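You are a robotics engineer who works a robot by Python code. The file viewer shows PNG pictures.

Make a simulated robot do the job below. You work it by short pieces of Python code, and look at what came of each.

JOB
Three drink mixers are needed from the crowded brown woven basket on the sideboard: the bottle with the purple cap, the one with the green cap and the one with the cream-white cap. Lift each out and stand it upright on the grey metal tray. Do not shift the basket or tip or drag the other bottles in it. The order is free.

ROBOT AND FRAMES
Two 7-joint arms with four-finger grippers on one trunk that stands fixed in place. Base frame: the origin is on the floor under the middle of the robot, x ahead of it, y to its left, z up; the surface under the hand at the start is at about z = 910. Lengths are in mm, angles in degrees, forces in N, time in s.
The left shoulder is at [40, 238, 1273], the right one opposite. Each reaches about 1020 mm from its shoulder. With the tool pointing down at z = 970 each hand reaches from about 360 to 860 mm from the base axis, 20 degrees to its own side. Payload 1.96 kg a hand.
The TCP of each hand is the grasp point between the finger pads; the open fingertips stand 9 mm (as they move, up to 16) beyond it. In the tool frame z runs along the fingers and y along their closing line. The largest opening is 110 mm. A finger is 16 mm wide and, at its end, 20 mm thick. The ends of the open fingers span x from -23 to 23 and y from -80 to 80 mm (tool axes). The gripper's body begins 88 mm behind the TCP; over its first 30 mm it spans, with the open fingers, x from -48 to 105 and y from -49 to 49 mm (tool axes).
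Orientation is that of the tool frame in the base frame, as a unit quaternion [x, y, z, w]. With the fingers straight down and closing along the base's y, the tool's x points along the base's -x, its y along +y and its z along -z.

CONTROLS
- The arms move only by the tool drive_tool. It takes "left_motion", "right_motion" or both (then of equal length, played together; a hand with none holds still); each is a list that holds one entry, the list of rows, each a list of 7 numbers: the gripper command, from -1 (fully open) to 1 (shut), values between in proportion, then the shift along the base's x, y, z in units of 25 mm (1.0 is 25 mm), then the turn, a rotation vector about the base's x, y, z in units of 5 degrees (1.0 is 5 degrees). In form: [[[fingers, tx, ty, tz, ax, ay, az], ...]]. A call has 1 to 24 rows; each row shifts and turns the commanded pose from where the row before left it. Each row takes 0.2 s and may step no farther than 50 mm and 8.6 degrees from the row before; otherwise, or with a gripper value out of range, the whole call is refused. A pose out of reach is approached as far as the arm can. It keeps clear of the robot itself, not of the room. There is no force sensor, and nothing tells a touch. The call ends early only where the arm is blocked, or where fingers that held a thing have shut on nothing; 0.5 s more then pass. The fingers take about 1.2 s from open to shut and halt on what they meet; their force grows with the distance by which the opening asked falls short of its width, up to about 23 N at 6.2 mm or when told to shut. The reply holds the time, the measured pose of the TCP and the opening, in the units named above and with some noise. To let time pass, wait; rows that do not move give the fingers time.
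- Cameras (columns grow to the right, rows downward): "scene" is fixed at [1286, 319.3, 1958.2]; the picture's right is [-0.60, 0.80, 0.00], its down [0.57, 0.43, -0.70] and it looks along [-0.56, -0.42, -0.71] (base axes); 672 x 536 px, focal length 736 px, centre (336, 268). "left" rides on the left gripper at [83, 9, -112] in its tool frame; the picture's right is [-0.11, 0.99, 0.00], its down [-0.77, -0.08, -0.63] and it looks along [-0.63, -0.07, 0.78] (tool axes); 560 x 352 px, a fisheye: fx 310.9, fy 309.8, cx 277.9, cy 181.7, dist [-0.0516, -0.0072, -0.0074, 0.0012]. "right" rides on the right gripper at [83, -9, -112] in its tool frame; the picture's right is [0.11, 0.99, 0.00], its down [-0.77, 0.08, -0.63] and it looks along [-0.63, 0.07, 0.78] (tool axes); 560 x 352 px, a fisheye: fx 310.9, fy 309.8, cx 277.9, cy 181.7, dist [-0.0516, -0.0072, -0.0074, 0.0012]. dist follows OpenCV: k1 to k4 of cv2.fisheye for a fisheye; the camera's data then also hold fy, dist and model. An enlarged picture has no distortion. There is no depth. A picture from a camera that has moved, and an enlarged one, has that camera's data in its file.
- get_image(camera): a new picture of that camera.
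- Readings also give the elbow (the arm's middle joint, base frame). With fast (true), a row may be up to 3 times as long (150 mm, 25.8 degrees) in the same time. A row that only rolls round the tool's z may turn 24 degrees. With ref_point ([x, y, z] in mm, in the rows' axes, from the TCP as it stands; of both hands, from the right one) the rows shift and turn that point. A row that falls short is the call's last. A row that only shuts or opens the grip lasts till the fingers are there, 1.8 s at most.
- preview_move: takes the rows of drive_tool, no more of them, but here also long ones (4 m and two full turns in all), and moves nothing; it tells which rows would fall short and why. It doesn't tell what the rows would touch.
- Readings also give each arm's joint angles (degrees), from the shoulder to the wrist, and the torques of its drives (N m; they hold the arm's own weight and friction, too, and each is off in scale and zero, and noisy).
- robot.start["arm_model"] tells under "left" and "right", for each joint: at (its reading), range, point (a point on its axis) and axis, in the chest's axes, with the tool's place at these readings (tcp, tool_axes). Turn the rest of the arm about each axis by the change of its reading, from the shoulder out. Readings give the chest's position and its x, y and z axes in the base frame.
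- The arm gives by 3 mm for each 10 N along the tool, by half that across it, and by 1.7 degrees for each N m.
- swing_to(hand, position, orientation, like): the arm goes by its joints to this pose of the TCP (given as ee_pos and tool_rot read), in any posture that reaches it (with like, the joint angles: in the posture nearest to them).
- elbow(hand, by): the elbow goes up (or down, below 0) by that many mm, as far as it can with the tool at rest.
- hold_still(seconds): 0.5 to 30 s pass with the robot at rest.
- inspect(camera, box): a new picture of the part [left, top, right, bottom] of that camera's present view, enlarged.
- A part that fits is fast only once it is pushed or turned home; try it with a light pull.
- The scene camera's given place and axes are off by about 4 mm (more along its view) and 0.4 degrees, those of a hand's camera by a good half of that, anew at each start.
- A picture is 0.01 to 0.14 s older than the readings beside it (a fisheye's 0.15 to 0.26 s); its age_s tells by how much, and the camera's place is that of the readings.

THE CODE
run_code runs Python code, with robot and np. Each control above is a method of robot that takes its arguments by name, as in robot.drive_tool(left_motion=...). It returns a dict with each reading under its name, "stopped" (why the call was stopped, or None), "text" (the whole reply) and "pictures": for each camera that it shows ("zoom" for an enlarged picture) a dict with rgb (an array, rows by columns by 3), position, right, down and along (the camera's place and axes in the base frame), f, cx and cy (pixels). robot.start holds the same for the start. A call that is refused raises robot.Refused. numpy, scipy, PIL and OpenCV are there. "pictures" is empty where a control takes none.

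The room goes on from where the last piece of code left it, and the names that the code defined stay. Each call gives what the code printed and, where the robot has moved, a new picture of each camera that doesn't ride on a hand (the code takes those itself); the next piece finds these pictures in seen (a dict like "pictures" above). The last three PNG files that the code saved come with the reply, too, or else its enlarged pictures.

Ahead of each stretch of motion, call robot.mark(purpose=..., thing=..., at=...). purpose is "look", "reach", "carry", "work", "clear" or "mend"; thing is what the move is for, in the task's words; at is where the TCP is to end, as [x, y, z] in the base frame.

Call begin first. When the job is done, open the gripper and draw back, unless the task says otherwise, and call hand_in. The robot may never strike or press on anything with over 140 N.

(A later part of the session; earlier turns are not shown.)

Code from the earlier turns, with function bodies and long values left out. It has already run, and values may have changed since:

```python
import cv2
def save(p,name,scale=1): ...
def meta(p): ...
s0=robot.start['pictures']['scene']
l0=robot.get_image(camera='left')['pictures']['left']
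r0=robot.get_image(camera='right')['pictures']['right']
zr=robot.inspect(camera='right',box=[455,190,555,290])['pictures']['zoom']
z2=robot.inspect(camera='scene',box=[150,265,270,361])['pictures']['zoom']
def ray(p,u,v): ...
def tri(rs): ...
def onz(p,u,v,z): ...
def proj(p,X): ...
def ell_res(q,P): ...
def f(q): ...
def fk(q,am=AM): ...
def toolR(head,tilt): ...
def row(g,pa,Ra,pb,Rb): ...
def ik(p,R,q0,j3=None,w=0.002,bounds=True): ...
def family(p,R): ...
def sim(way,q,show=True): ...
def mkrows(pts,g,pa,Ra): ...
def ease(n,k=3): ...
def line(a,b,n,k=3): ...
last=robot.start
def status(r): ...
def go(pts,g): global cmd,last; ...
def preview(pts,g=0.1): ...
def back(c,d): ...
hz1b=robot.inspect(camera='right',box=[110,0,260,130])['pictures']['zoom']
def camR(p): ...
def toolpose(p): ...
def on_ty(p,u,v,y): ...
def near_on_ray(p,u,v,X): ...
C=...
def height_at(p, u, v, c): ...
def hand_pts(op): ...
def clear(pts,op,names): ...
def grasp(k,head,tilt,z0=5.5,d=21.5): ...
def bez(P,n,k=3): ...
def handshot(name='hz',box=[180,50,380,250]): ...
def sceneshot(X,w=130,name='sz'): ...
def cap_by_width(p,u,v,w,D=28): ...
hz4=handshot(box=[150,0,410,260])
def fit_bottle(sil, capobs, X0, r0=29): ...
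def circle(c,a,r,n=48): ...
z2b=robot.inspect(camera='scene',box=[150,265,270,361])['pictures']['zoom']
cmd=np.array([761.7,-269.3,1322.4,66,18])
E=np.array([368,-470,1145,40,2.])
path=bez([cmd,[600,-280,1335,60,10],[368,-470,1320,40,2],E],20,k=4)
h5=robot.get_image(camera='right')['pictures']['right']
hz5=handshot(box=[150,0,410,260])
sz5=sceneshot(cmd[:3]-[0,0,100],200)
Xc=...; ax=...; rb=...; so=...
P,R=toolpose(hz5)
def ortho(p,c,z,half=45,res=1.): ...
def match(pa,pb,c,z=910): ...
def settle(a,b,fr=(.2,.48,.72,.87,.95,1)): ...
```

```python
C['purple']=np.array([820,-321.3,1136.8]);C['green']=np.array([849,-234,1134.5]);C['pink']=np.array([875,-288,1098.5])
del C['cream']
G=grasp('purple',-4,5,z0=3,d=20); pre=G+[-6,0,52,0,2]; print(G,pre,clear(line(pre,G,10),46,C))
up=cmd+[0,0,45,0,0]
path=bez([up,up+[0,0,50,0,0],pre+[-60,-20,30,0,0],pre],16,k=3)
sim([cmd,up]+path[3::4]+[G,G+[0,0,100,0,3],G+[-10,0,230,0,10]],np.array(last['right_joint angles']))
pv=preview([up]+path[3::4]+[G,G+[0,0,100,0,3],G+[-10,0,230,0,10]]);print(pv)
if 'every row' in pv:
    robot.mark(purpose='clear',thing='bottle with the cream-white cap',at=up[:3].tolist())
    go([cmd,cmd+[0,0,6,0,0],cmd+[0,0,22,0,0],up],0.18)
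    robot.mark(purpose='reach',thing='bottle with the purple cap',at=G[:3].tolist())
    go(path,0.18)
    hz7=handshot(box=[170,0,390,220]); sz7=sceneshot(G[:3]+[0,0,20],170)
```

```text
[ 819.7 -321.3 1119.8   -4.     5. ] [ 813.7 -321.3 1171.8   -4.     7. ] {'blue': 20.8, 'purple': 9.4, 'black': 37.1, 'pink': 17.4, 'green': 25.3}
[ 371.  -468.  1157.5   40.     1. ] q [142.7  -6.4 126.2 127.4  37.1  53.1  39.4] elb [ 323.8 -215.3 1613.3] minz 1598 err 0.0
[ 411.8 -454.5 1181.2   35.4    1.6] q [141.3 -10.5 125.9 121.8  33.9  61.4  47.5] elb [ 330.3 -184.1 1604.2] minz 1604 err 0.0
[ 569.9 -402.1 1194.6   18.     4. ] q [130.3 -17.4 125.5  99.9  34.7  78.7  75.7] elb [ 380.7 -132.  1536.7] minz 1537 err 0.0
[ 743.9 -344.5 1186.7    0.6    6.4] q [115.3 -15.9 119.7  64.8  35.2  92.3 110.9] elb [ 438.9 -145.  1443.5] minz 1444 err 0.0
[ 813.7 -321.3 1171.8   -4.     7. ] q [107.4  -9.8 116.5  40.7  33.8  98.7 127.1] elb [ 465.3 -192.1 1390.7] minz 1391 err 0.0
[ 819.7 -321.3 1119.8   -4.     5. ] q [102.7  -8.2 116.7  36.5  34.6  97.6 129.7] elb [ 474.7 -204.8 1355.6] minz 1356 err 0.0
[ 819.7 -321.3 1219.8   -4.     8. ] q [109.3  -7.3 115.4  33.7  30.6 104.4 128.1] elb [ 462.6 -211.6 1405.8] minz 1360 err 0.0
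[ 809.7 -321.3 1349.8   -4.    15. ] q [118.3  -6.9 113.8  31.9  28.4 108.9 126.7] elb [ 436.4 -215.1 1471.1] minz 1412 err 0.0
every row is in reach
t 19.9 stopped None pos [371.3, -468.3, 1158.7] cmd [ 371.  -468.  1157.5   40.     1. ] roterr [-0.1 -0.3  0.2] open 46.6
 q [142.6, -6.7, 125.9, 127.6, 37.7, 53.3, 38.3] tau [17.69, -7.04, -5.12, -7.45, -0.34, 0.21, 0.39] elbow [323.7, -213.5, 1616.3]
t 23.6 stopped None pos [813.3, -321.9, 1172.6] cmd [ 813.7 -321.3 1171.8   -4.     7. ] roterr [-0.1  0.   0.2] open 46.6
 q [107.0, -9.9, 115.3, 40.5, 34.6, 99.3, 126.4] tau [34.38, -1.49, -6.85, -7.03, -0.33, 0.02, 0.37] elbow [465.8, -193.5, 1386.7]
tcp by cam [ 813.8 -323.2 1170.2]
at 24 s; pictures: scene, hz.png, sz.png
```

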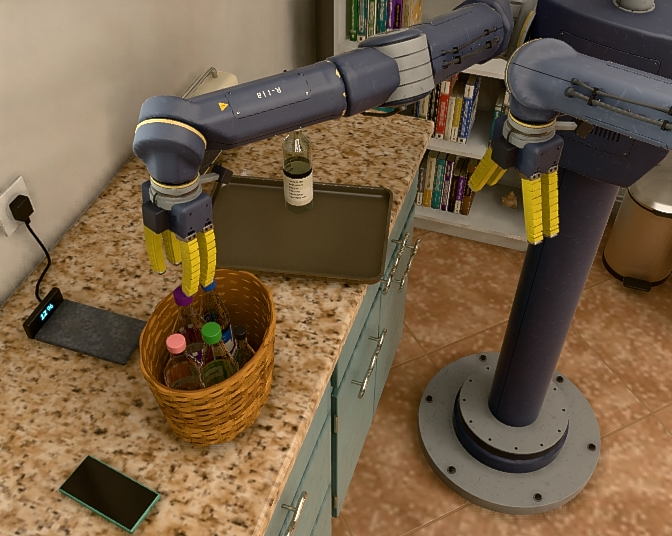

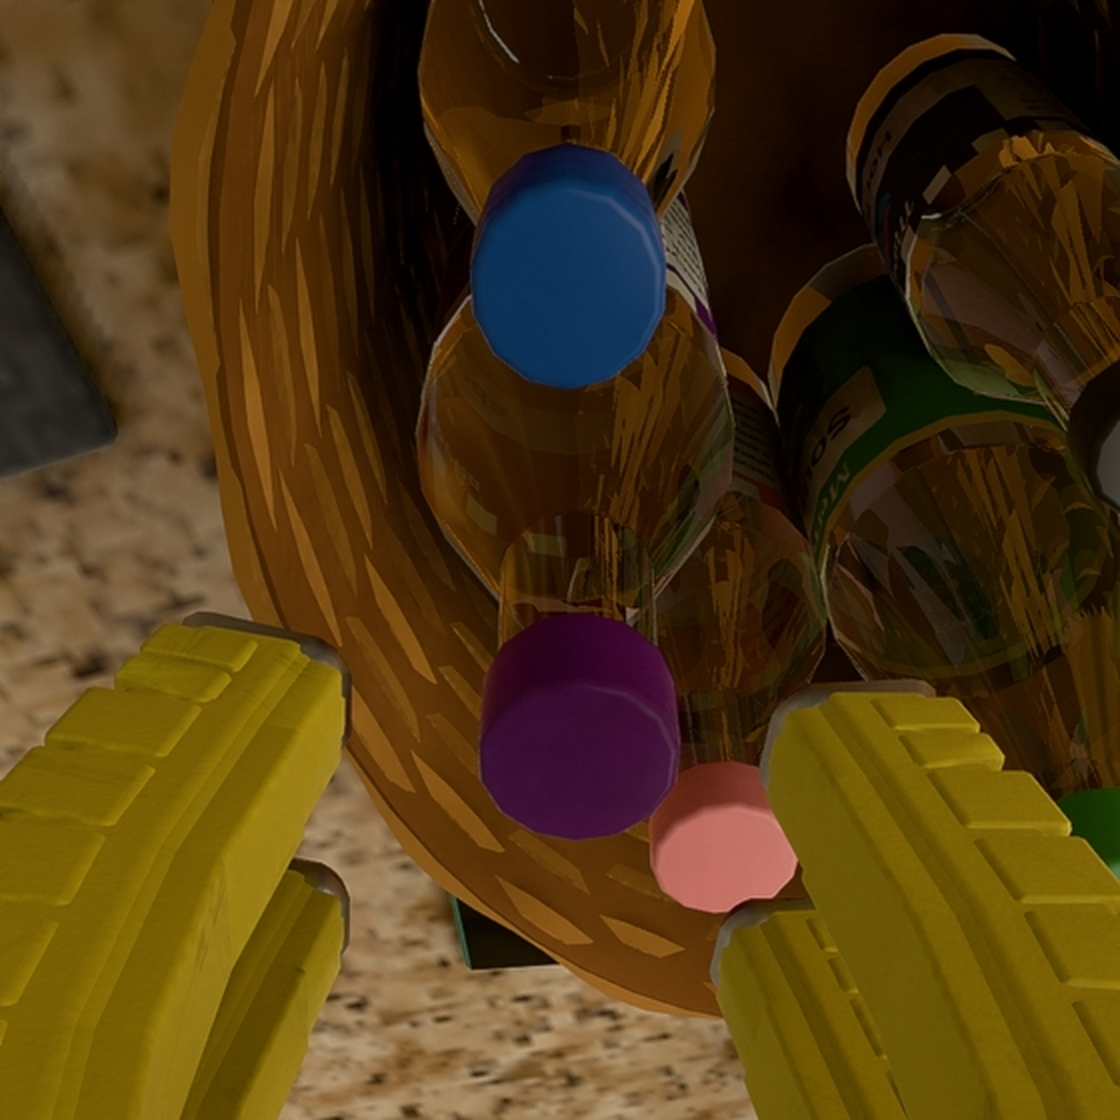

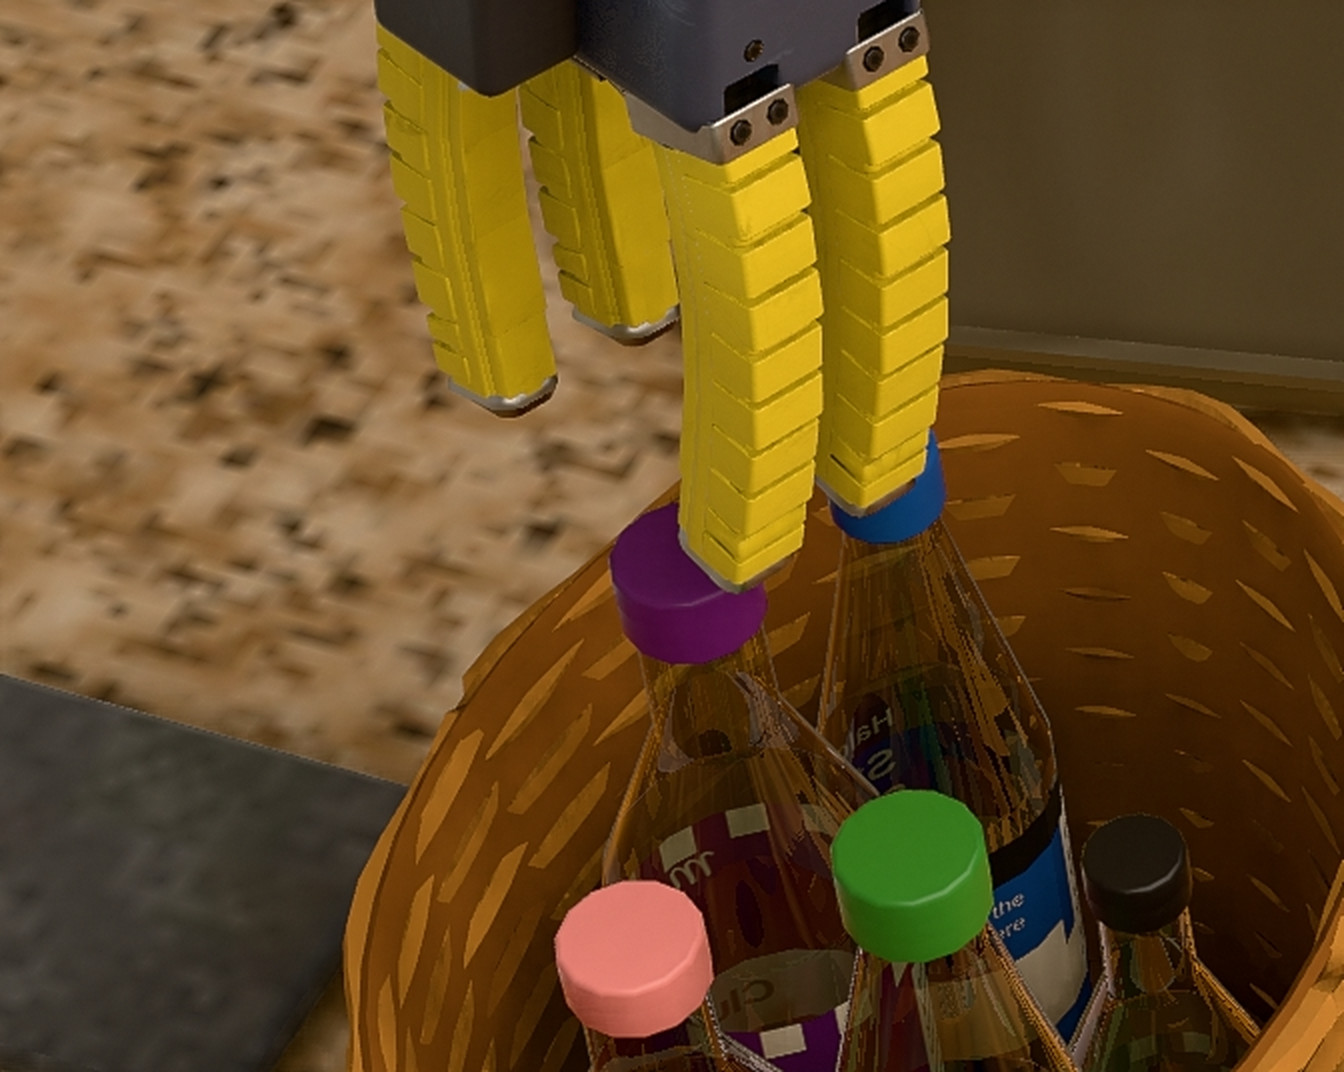

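```python
P,R=toolpose(hz7)
X=cap_by_width(hz7,579,759,200,27.7);print(X,R.T@(X-P))
X,e=tri([ray(hz7,579/2,759/2),ray(hz1b,481/2,872/2)]);print(X,e,R.T@(X-P))
X,e=tri([ray(hz7,579/2,759/2),ray(z2,364/2,307/2)]);print(X,e,R.T@(X-P))
for a,b in [((348,925),(541,392)),((350,712),(665,320))]:
    X,e=tri([ray(hz7,a[0]/2,a[1]/2),ray(sz7,b[0]/2,b[1]/2)]);print(X,e,R.T@(X-P))
print(tri([ray(hz7,723/2,857/2),ray(hz4,155/2,108/2),ray(hz1b,412/2,758/2)]))
```

```text
[ 826.7 -318.7 1130.5] [-7.7  5.5 40.9]
[ 822.2 -319.2 1137. ] [0.5, 0.5] [-4.1  4.7 33.9]
[ 820.4 -318.9 1138.6] [0.2, 0.2] [-2.4  4.9 32.1]
[ 823.3 -346.3 1168.5] [0.8, 0.8] [-10.6 -22.4   3.1]
[ 794.3 -343.7 1166.6] [0.1, 0.1] [ 18.5 -21.7   1.5]
(array([ 875.4, -288.4, 1096.6]), [1.1, 1.6, 1.4])
at 24 s; pictures: none, as the robot has not moved
```

```python
C['purple']=cmd[:3]+R@[-5.6,4.2,37]; print(C['purple'])
G=grasp('purple',-4,5,z0=3,d=20)
print(G,clear(line(cmd,G,10),46,C))
go(bez([cmd,G+[0,0,30,0,0],G],6,k=2),0.18)
hz8=handshot(); sz8=sceneshot(G[:3],170)
```

```text
[ 824.  -317.9 1135.7]
[ 823.7 -317.9 1118.7   -4.     5. ] {'blue': 21.6, 'purple': 7.2, 'black': 33.8, 'pink': 13.7, 'green': 21.6}
t 25.0 stopped None pos [823.4, -318.8, 1120.3] cmd [ 823.7 -317.9 1118.7   -4.     5. ] roterr [-0.5 -0.   0.3] open 46.6
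 q [101.6, -8.0, 114.2, 34.6, 36.0, 98.8, 129.8] tau [35.56, -1.75, -5.88, -6.97, -0.27, -0.04, 0.36] elbow [474.2, -206.8, 1346.9]
tcp by cam [ 822.5 -318.5 1119.9]
at 25 s; pictures: scene, hz.png, sz.png
```

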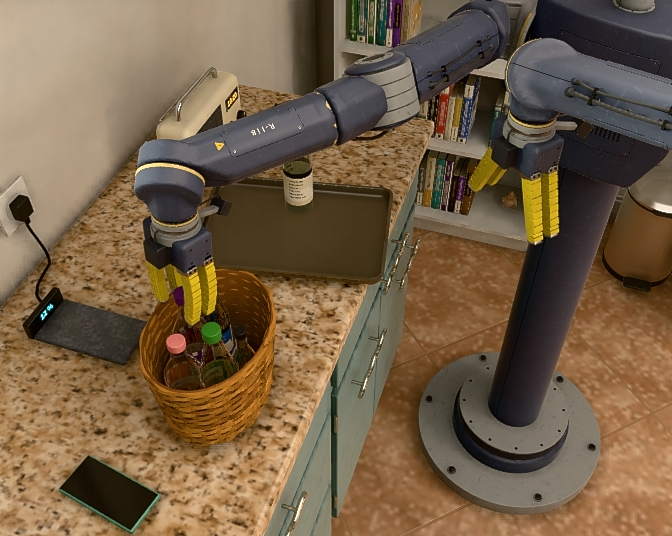

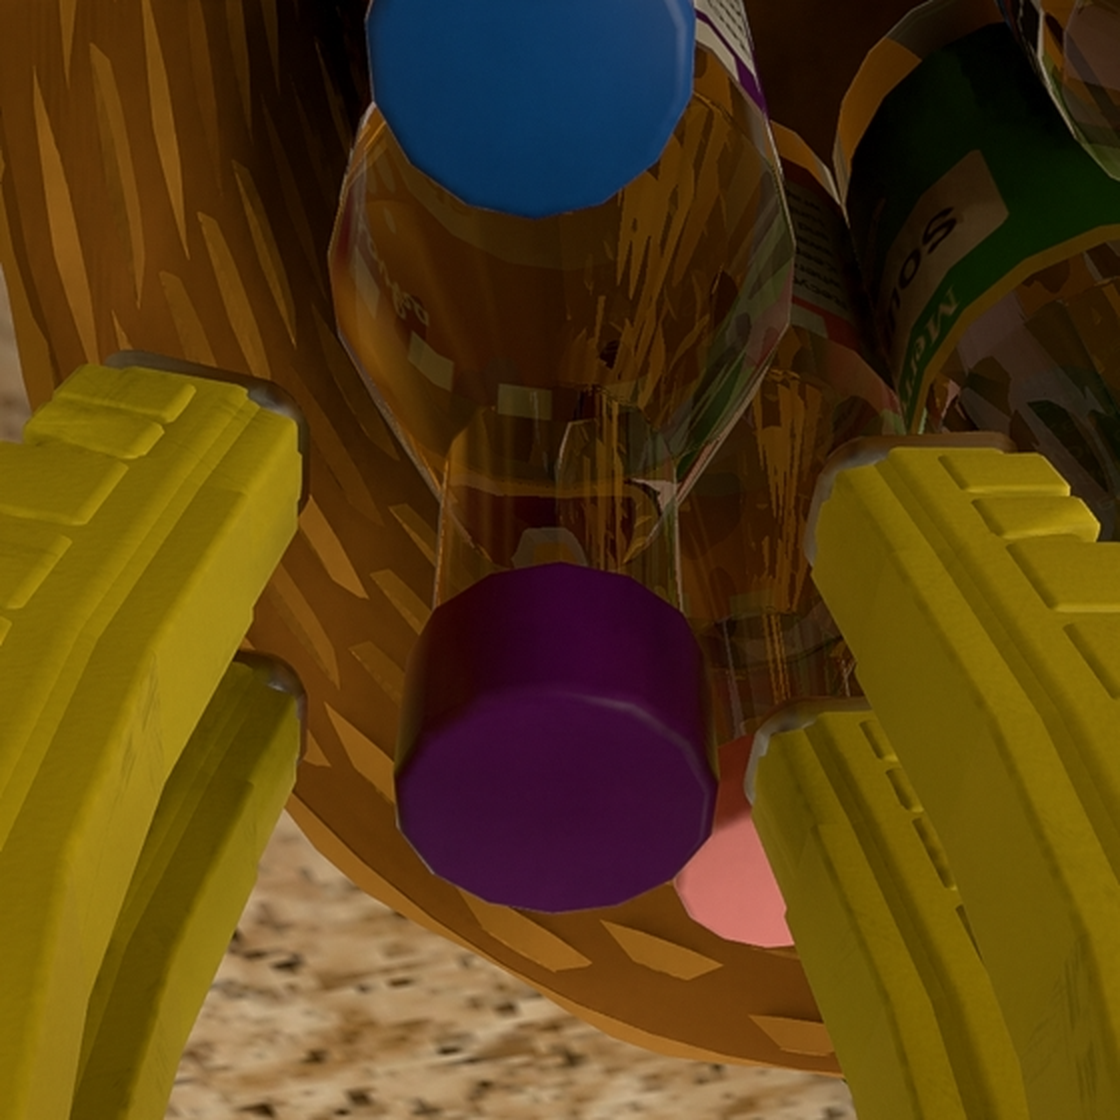

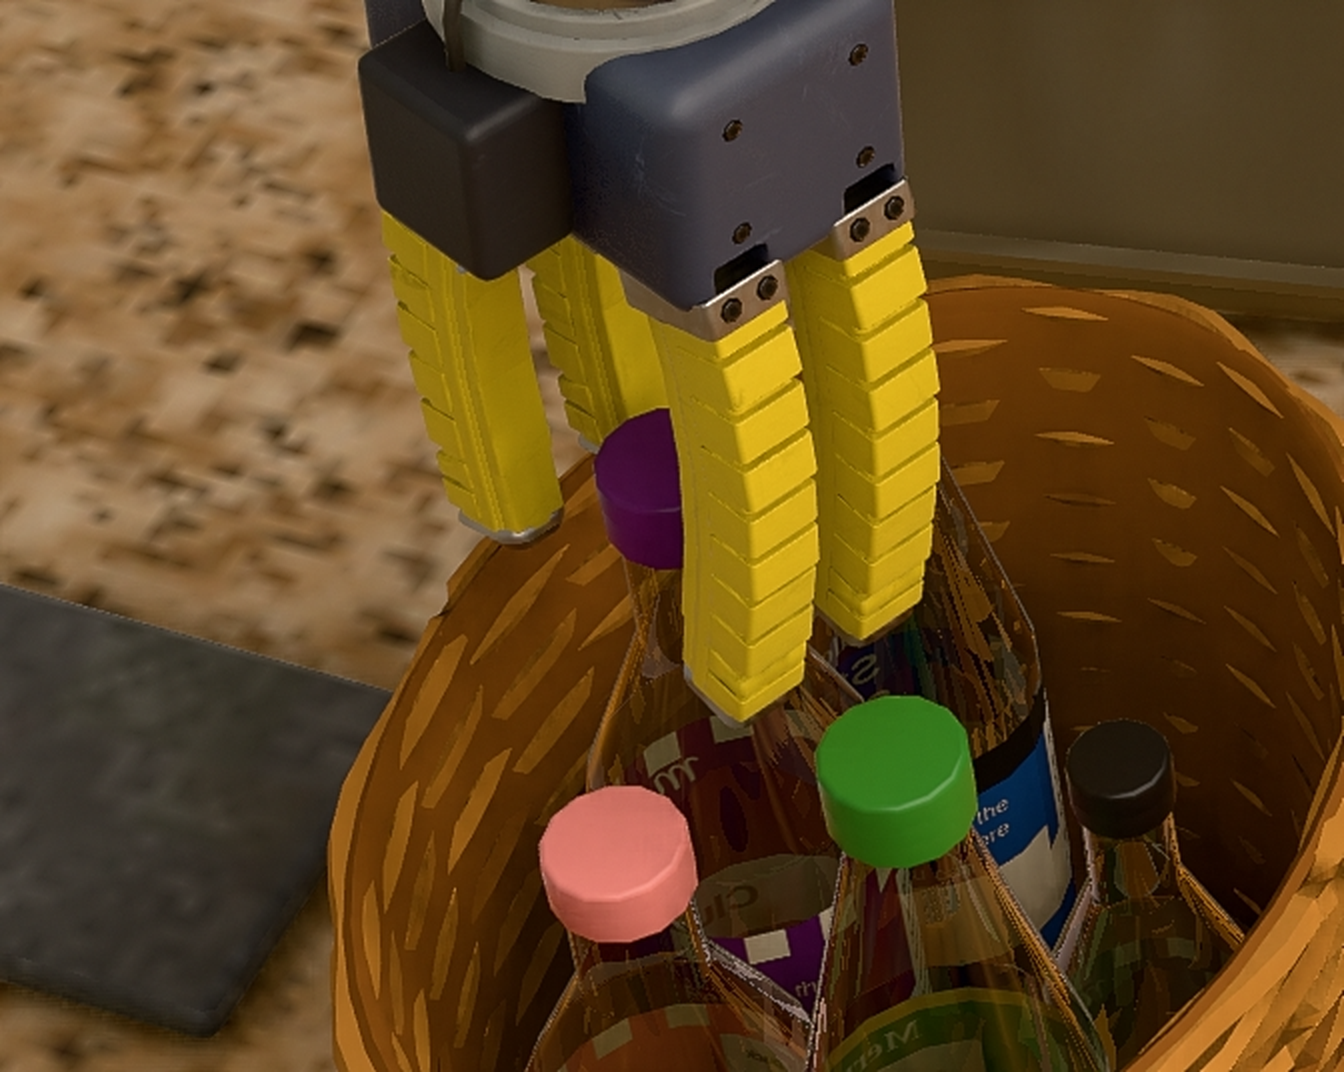

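```python
P,R=toolpose(hz8);X=R.T@(cap_by_width(hz8,556,800,321,27.6)-P);print(X)
from scipy.interpolate import PchipInterpolator
def prof(c,tab,n,k=4):
    tab=np.array(tab,float);f=PchipInterpolator(tab[:,2],tab);return [c+f(s*tab[-1,2]) for s in ease(n,k)]
if abs(X[0]+1.7)<3 and abs(X[1])<2.5:
    go([cmd+[0.5,0.7,-1,0,0]],0.3) if False else None
    go([cmd],1.0)
    if 8<last['right_opening']<24:
        robot.mark(purpose='carry',thing='bottle with the purple cap',at=[470,-542,1114])
        go(prof(cmd,[[0,0,0,0,0],[-2,0,40,0,0.3],[-8,-1,100,0,2],[-18,-3,180,0,6],[-25,-4,228,0,9]],16),1.0)
hz9=handshot(box=[150,0,450,300]); sz9=sceneshot(cmd[:3]-[0,0,170],320)
```

```text
[ -3.5   1.3 -11.8]
t 26.0 stopped None pos [823.2, -319.0, 1118.7] cmd [ 823.7 -317.9 1118.7   -4.     5. ] roterr [-0.4  0.2  0.3] open 10.2
 q [101.5, -8.0, 114.2, 34.5, 36.0, 99.0, 129.8] tau [35.46, -1.13, -6.36, -7.12, -0.5, 0.01, 0.43] elbow [477.1, -207.9, 1350.0]
t 29.5 stopped None pos [798.2, -322.6, 1346.2] cmd [ 798.7 -321.9 1346.7   -4.    14. ] roterr [-0.2  0.2  0.3] open 9.6
 q [119.0, -8.7, 113.5, 36.7, 28.3, 108.9, 123.8] tau [35.98, -1.3, -6.65, -8.59, -0.15, -0.19, 0.46] elbow [433.0, -201.1, 1475.3]
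tcp by cam [ 798.6 -325.5 1346. ]
at 30 s; pictures: scene, hz.png, sz.png
```

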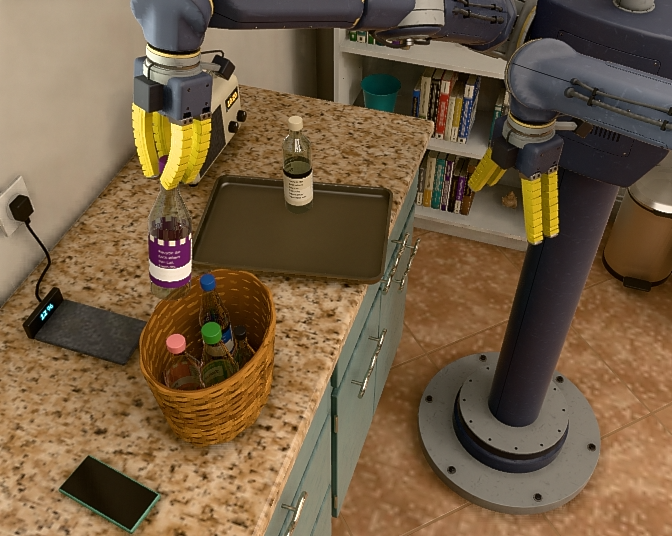

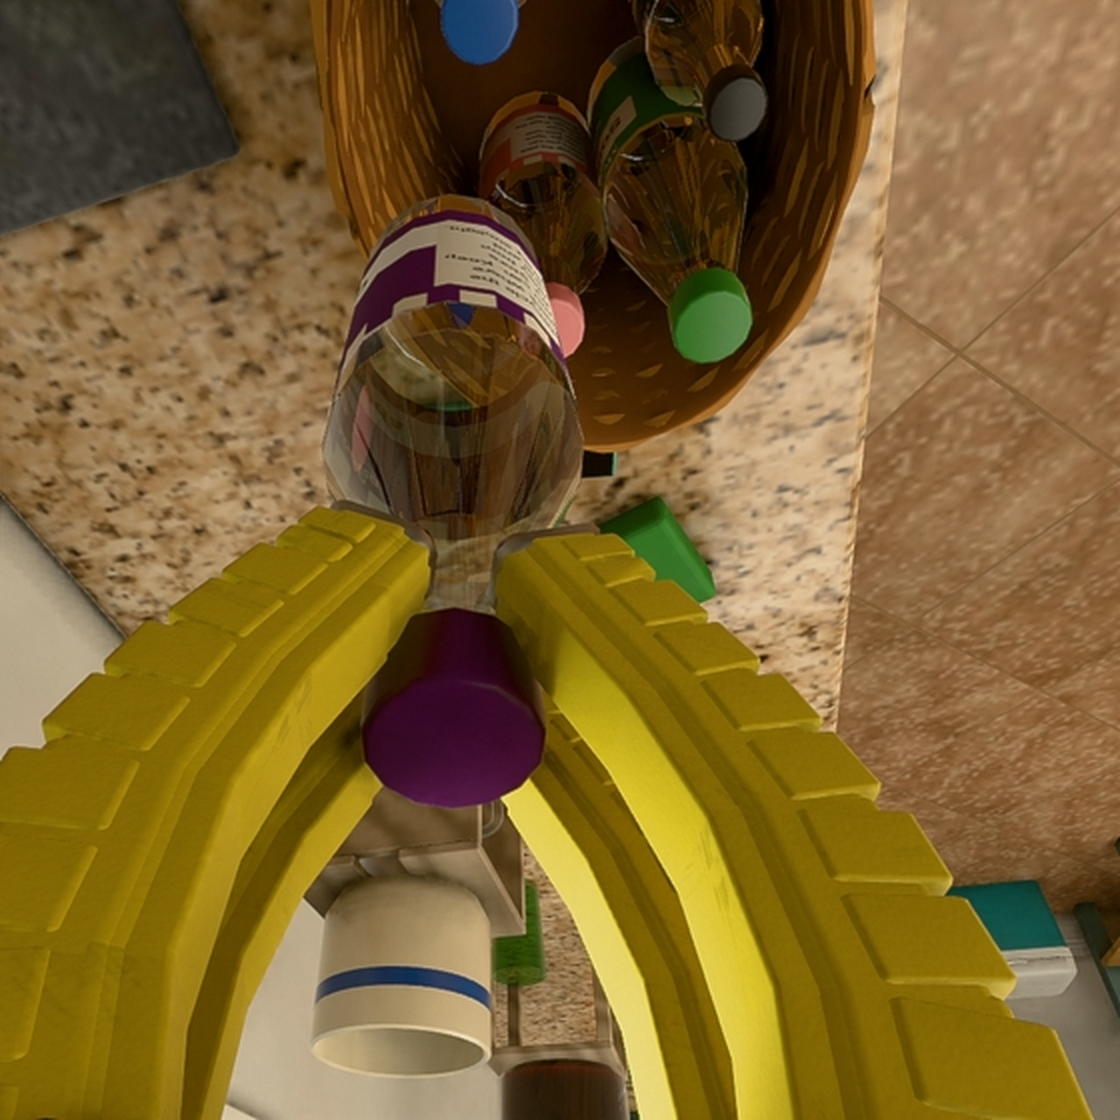

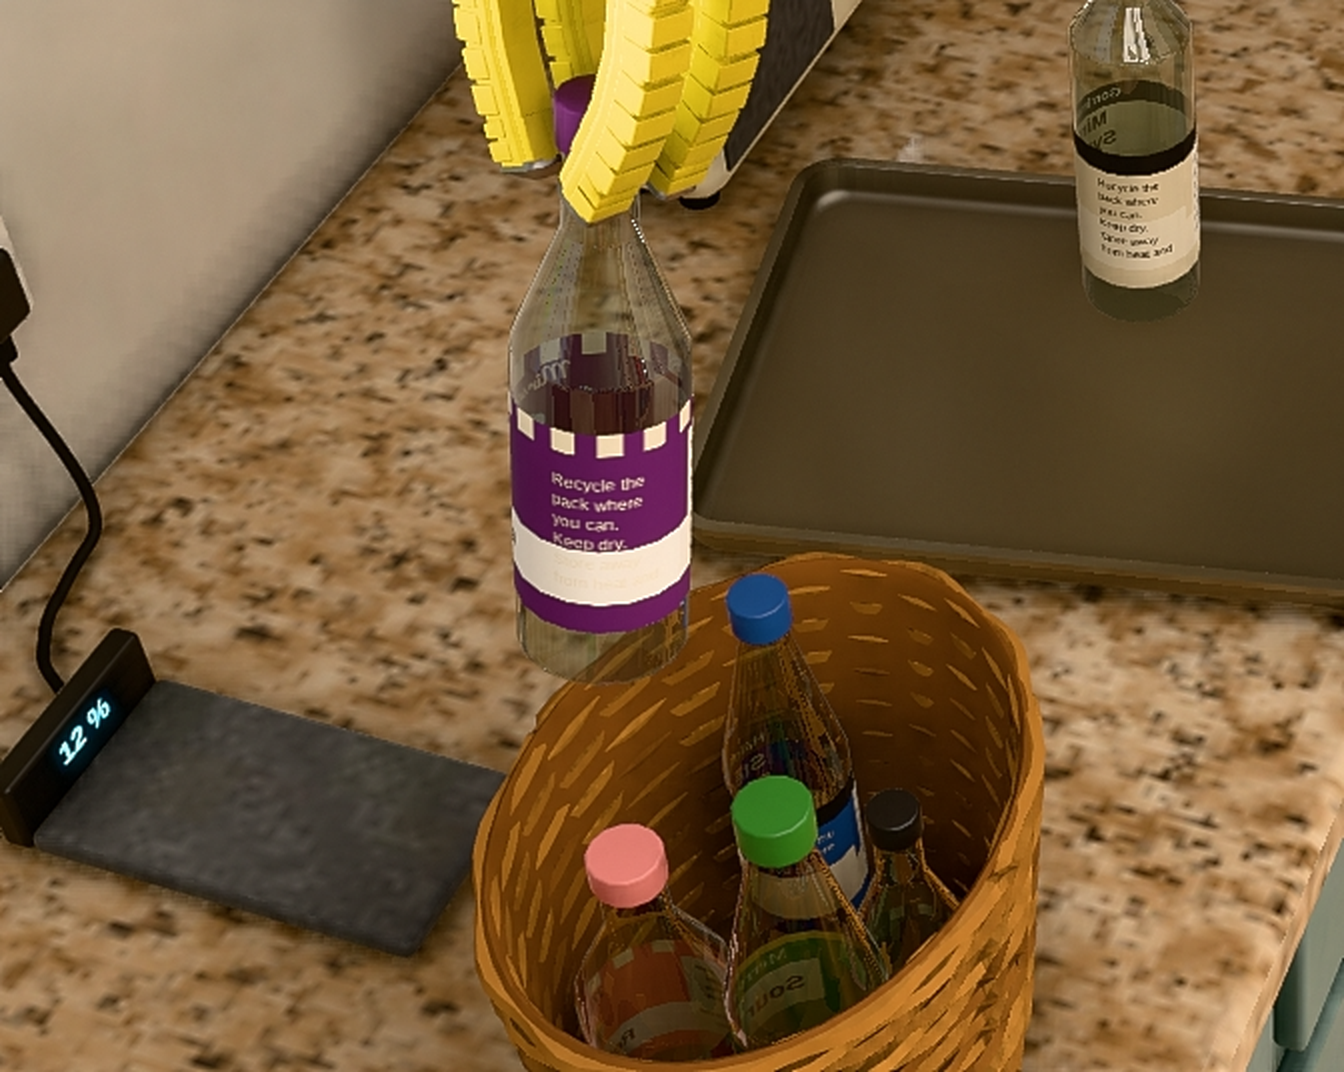

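```python
print('green',tri([ray(hz9,713/2,325/2),ray(hz4,314/2,349/2),ray(zr,631/2,598/2)]),tri([ray(hz9,713/2,325/2),ray(z2,683/2,722/2)]))
print('black',tri([ray(hz9,738/2,108/2),ray(z2b,1004/2,729/2)]))
E=np.array([470,-542,1138,-4,1.])
path=bez([cmd,[640,-420,1350,-4,5],[470,-542,1310,-4,1],E],18,k=4)
print(np.array(path)[::2])
go(path,1.0)
hz10=handshot(box=[150,0,410,260]); sz10=sceneshot(cmd[:3]-[0,0,100],200)
```

```text
green (array([ 851.7, -233.7, 1133.3]), [2.2, 2.5, 0.8]) (array([ 848.5, -235.7, 1137.9]), [2.1, 2.1])
black (array([ 797.3, -233.1, 1088.6]), [2.7, 2.7])
[[ 792.9 -325.4 1346.8   -4.    13.7]
 [ 756.4 -348.4 1346.5   -4.    11.7]
 [ 693.2 -389.2 1341.5   -4.     8.7]
 [ 630.9 -430.6 1329.2   -4.     6.2]
 [ 574.8 -468.7 1308.1   -4.     4.1]
 [ 528.  -501.1 1276.9   -4.     2.6]
 [ 493.2 -525.5 1234.1   -4.     1.6]
 [ 473.9 -539.2 1180.6   -4.     1.1]
 [ 470.1 -541.9 1144.2   -4.     1. ]]
t 33.5 stopped None pos [469.0, -542.8, 1136.0] cmd [ 470. -542. 1138.   -4.    1.] roterr [-0.2 -0.5  0.3] open 9.9
 q [125.4, -3.9, 117.4, 106.4, 40.2, 70.9, 78.1] tau [26.24, -7.54, -9.56, -8.99, -0.42, 0.03, 0.42] elbow [409.9, -236.1, 1516.5]
tcp by cam [ 469.3 -544.9 1137. ]
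at 34 s; pictures: scene, hz.png, sz.png
```

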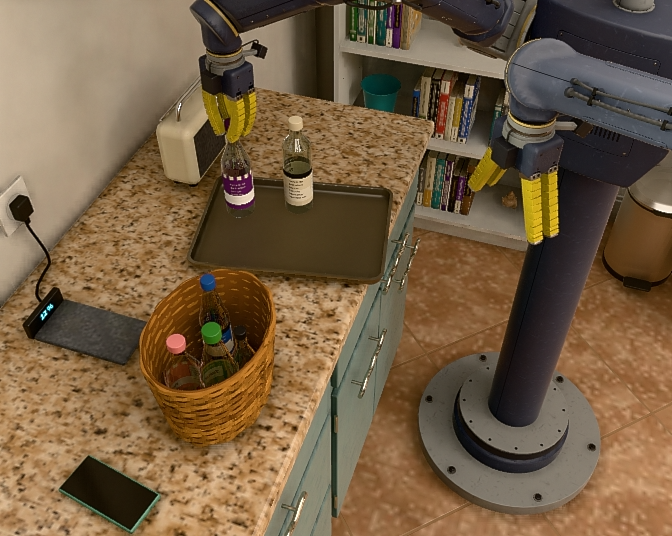

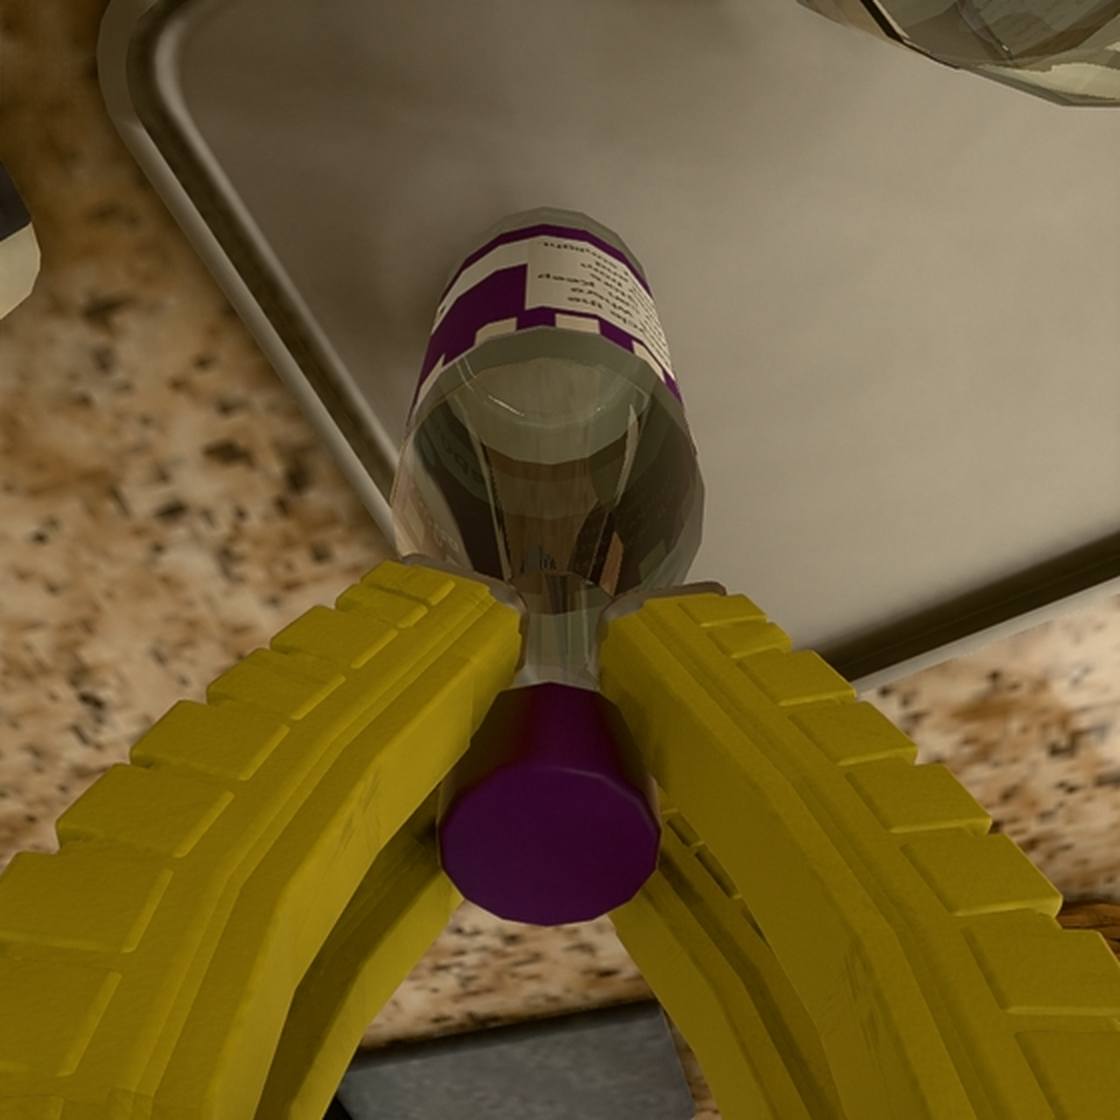

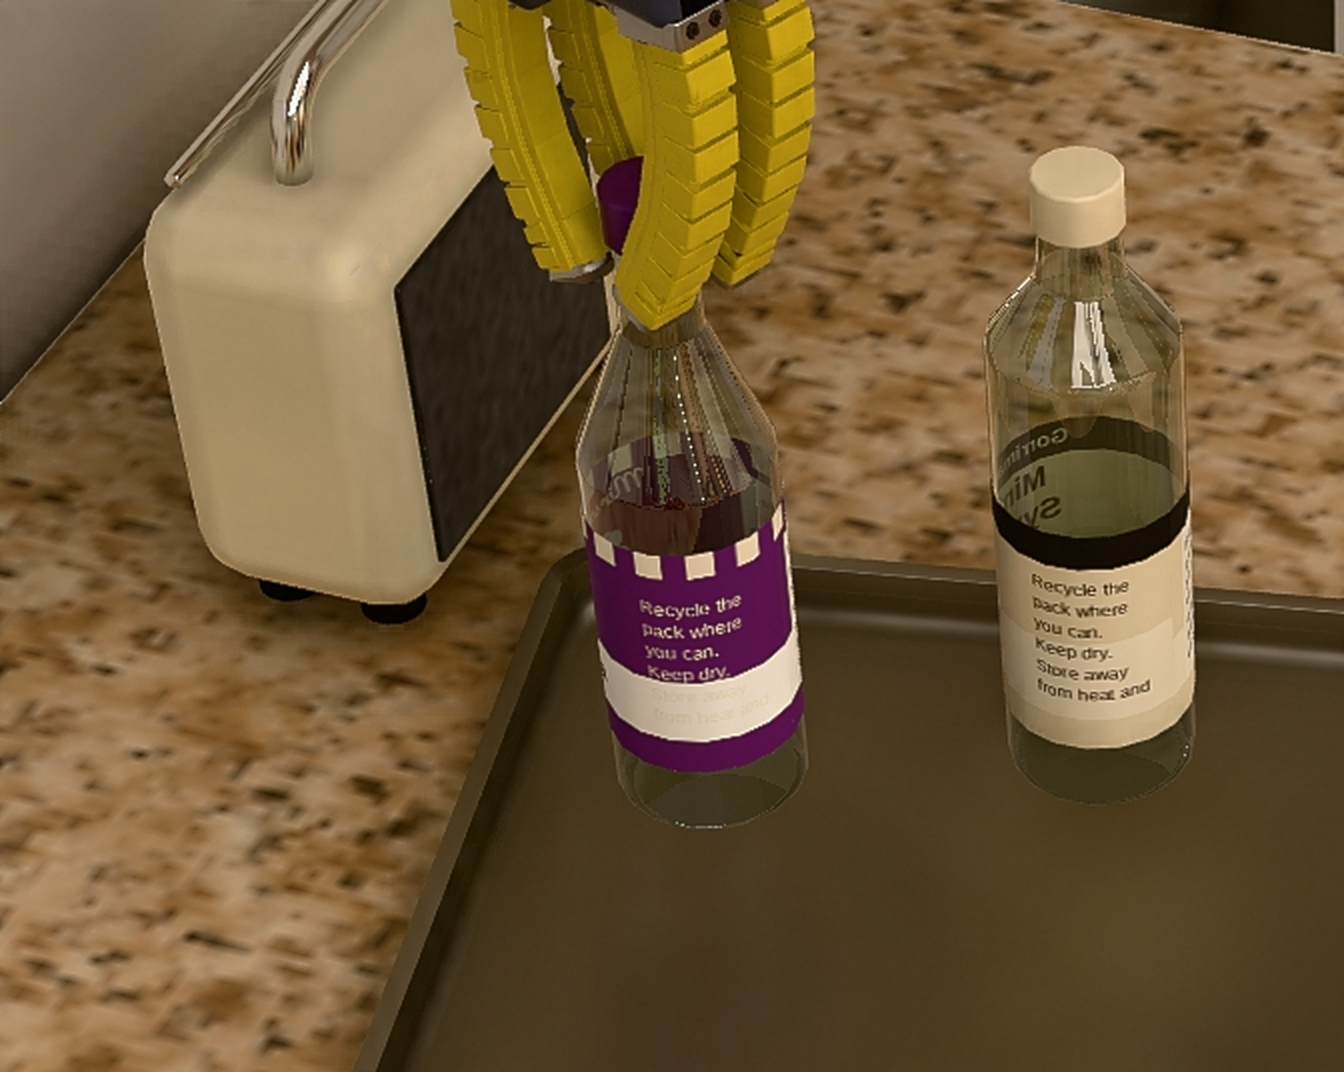

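```python
go(settle(cmd,cmd+[0,2,-22.5,0,0],(.25,.58,.82,.94,1)),1.0)
hz11=handshot(box=[150,0,410,260]); sz11=sceneshot([470,-542,1038],200)
```

```text
t 34.8 stopped None pos [469.3, -537.8, 1116.3] cmd [ 470.  -540.  1115.5   -4.     1. ] roterr [-0.3 -0.3  0.3] open 9.6
 q [123.6, -4.0, 118.3, 107.5, 43.4, 69.2, 77.1] tau [25.24, -7.33, -9.76, -8.34, -0.2, 0.13, 0.41] elbow [419.5, -238.8, 1507.6]
tcp by cam [ 468.9 -540.1 1116. ]
at 35 s; pictures: scene, hz.png, sz.png
```

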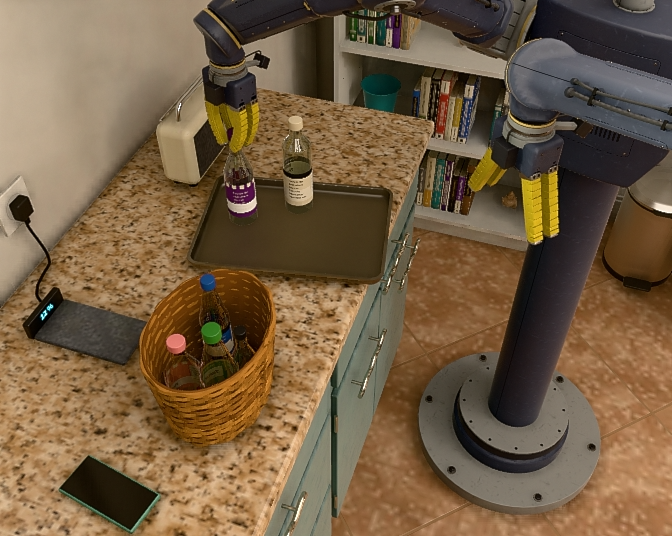

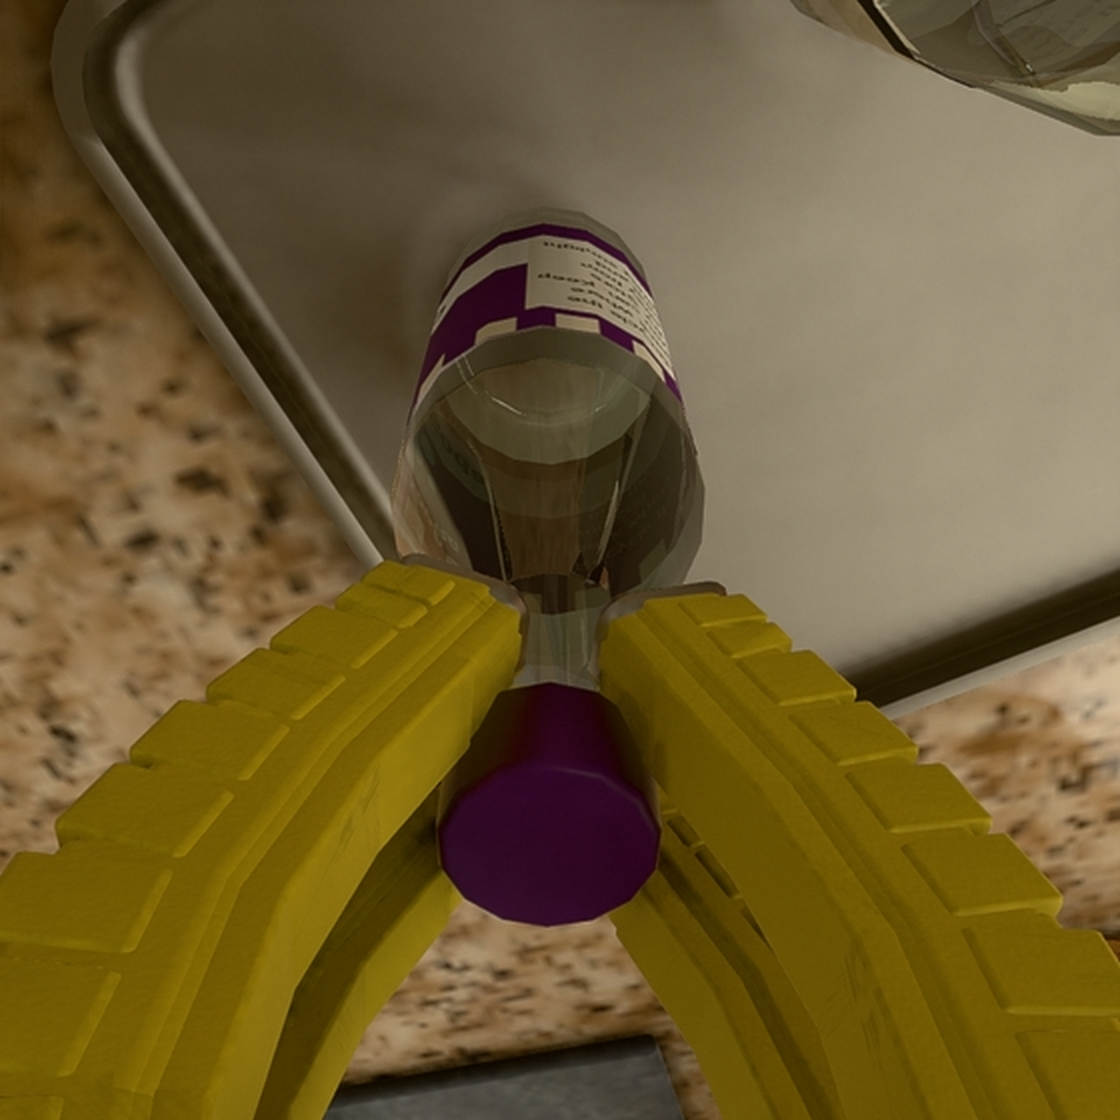

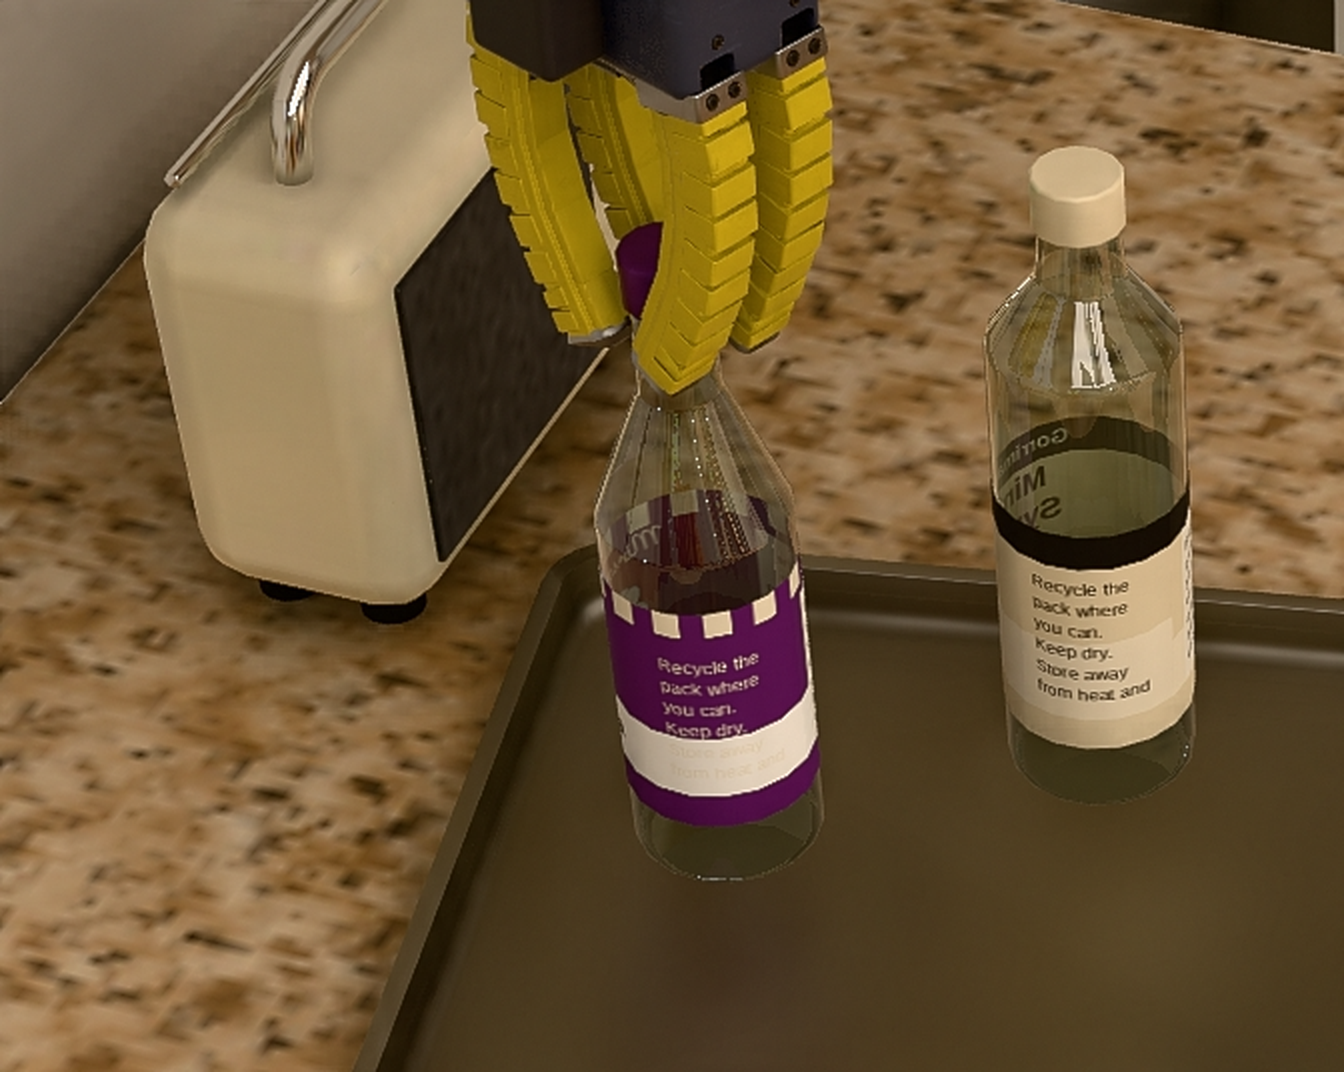

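```python
del C['purple']; C['green']=np.array([851.5,-233,1135.]);C['black']=np.array([798.5,-232,1088.])
G=grasp('green',2,9,z0=3,d=20); pre=G+[-10,0,52,0,1]; print(G,pre,clear(line(pre,G,10),46,C))
tabg=[[0,0,0,0,0],[-4,0,40,0,0.2],[-15,0,100,0,0.8],[-30,0,180,0,3.3],[-38,0,228,0,5.8]]
dn=cmd+[0,0,-1.2,0,0];up=cmd+[0,0,45,0,0]
path=bez([up,up+[0,0,50,0,0],pre+[-60,-45,30,0,0],pre],16,k=3)
sim([cmd,up]+path[3::4]+[G+t for t in tabg],np.array(last['right_joint angles']))
pv=preview([up]+path[3::4]+[G+t+[3,0,0,0,0] for t in tabg]);print(pv)
if 'every row' in pv:
    robot.mark(purpose='clear',thing='bottle with the purple cap',at=up[:3].tolist())
    go([dn,dn,cmd+[0,0,6,0,0],cmd+[0,0,22,0,0],up],[1,.18,.18,.18,.18])
    robot.mark(purpose='reach',thing='bottle with the green cap',at=G[:3].tolist())
    go(path,0.18)
    hz12=handshot(box=[170,0,390,220]); sz12=sceneshot(G[:3]+[0,0,20],170)
```

```text
[ 851. -233. 1118.    2.    9.] [ 841. -233. 1170.    2.   10.] {'blue': 59.9, 'black': 30.3, 'pink': 7.9, 'green': 9.1}
[ 470.  -540.  1160.5   -4.     1. ] q [126.9  -4.9 116.  105.5  36.7  74.1  79.3] elb [ 403.3 -230.3 1527.7] minz 1506 err 0.0
[ 503.3 -512.  1183.7   -3.4    1.9] q [127.5  -8.5 116.5 102.5  34.8  78.   83. ] elb [ 399.5 -202.3 1530.6] minz 1528 err 0.0
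[ 633.  -403.4 1195.2   -1.     5.5] q [123.  -17.6 119.6  88.6  37.1  85.6  96.6] elb [ 410.1 -131.8 1493.5] minz 1493 err 0.0
[ 778.8 -282.7 1185.4    1.4    9.1] q [113.  -19.2 118.5  59.2  38.6  92.4 117.1] elb [ 439.5 -120.  1425.8] minz 1426 err 0.0
[ 841. -233. 1170.    2.   10.] q [105.6 -13.8 116.   34.3  37.   97.3 131. ] elb [ 464.6 -161.5 1376.3] minz 1376 err 0.0
[ 851. -233. 1118.    2.    9.] q [100.6 -11.5 115.9  28.4  38.   95.3 134.8] elb [ 474.7 -179.2 1339.4] minz 1339 err 0.0
[ 847.  -233.  1158.     2.     9.2] q [103.4 -11.6 115.5  28.6  36.2  99.  133.3] elb [ 470.7 -178.6 1361.4] minz 1341 err 0.0
[ 836.  -233.  1218.     2.     9.8] q [108.2 -12.5 115.1  30.6  33.7 103.6 130.1] elb [ 460.9 -172.1 1397. ] minz 1365 err 0.0
[ 821.  -233.  1298.     2.    12.3] q [114.6 -13.3 114.6  32.8  31.3 107.9 127. ] elb [ 443.5 -165.5 1442.6] minz 1401 err 0.0
[ 813.  -233.  1346.     2.    14.8] q [118.2 -13.5 114.2  33.2  30.6 109.5 125.9] elb [ 431.8 -164.3 1467.8] minz 1445 err 0.0
every row is in reach
t 36.7 stopped None pos [470.3, -540.4, 1161.7] cmd [ 470.  -540.  1160.5   -4.     1. ] roterr [0.  0.1 0.3] open 47.0
 q [127.3, -4.8, 116.4, 105.7, 36.5, 73.5, 79.2] tau [24.2, -6.35, -8.38, -8.33, -0.41, 0.24, 0.41] elbow [402.9, -232.2, 1528.4]
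t 40.3 stopped None pos [839.5, -236.4, 1169.6] cmd [ 841. -233. 1170.    2.   10.] roterr [0.  0.  0.2] open 47.0
 q [105.8, -14.2, 115.8, 35.6, 37.5, 97.1, 130.1] tau [35.74, -1.19, -5.7, -7.23, -0.22, -0.07, 0.38] elbow [465.4, -158.8, 1380.4]
tcp by cam [ 837.4 -236.5 1171.3]
at 40 s; pictures: scene, hz.png, sz.png
```

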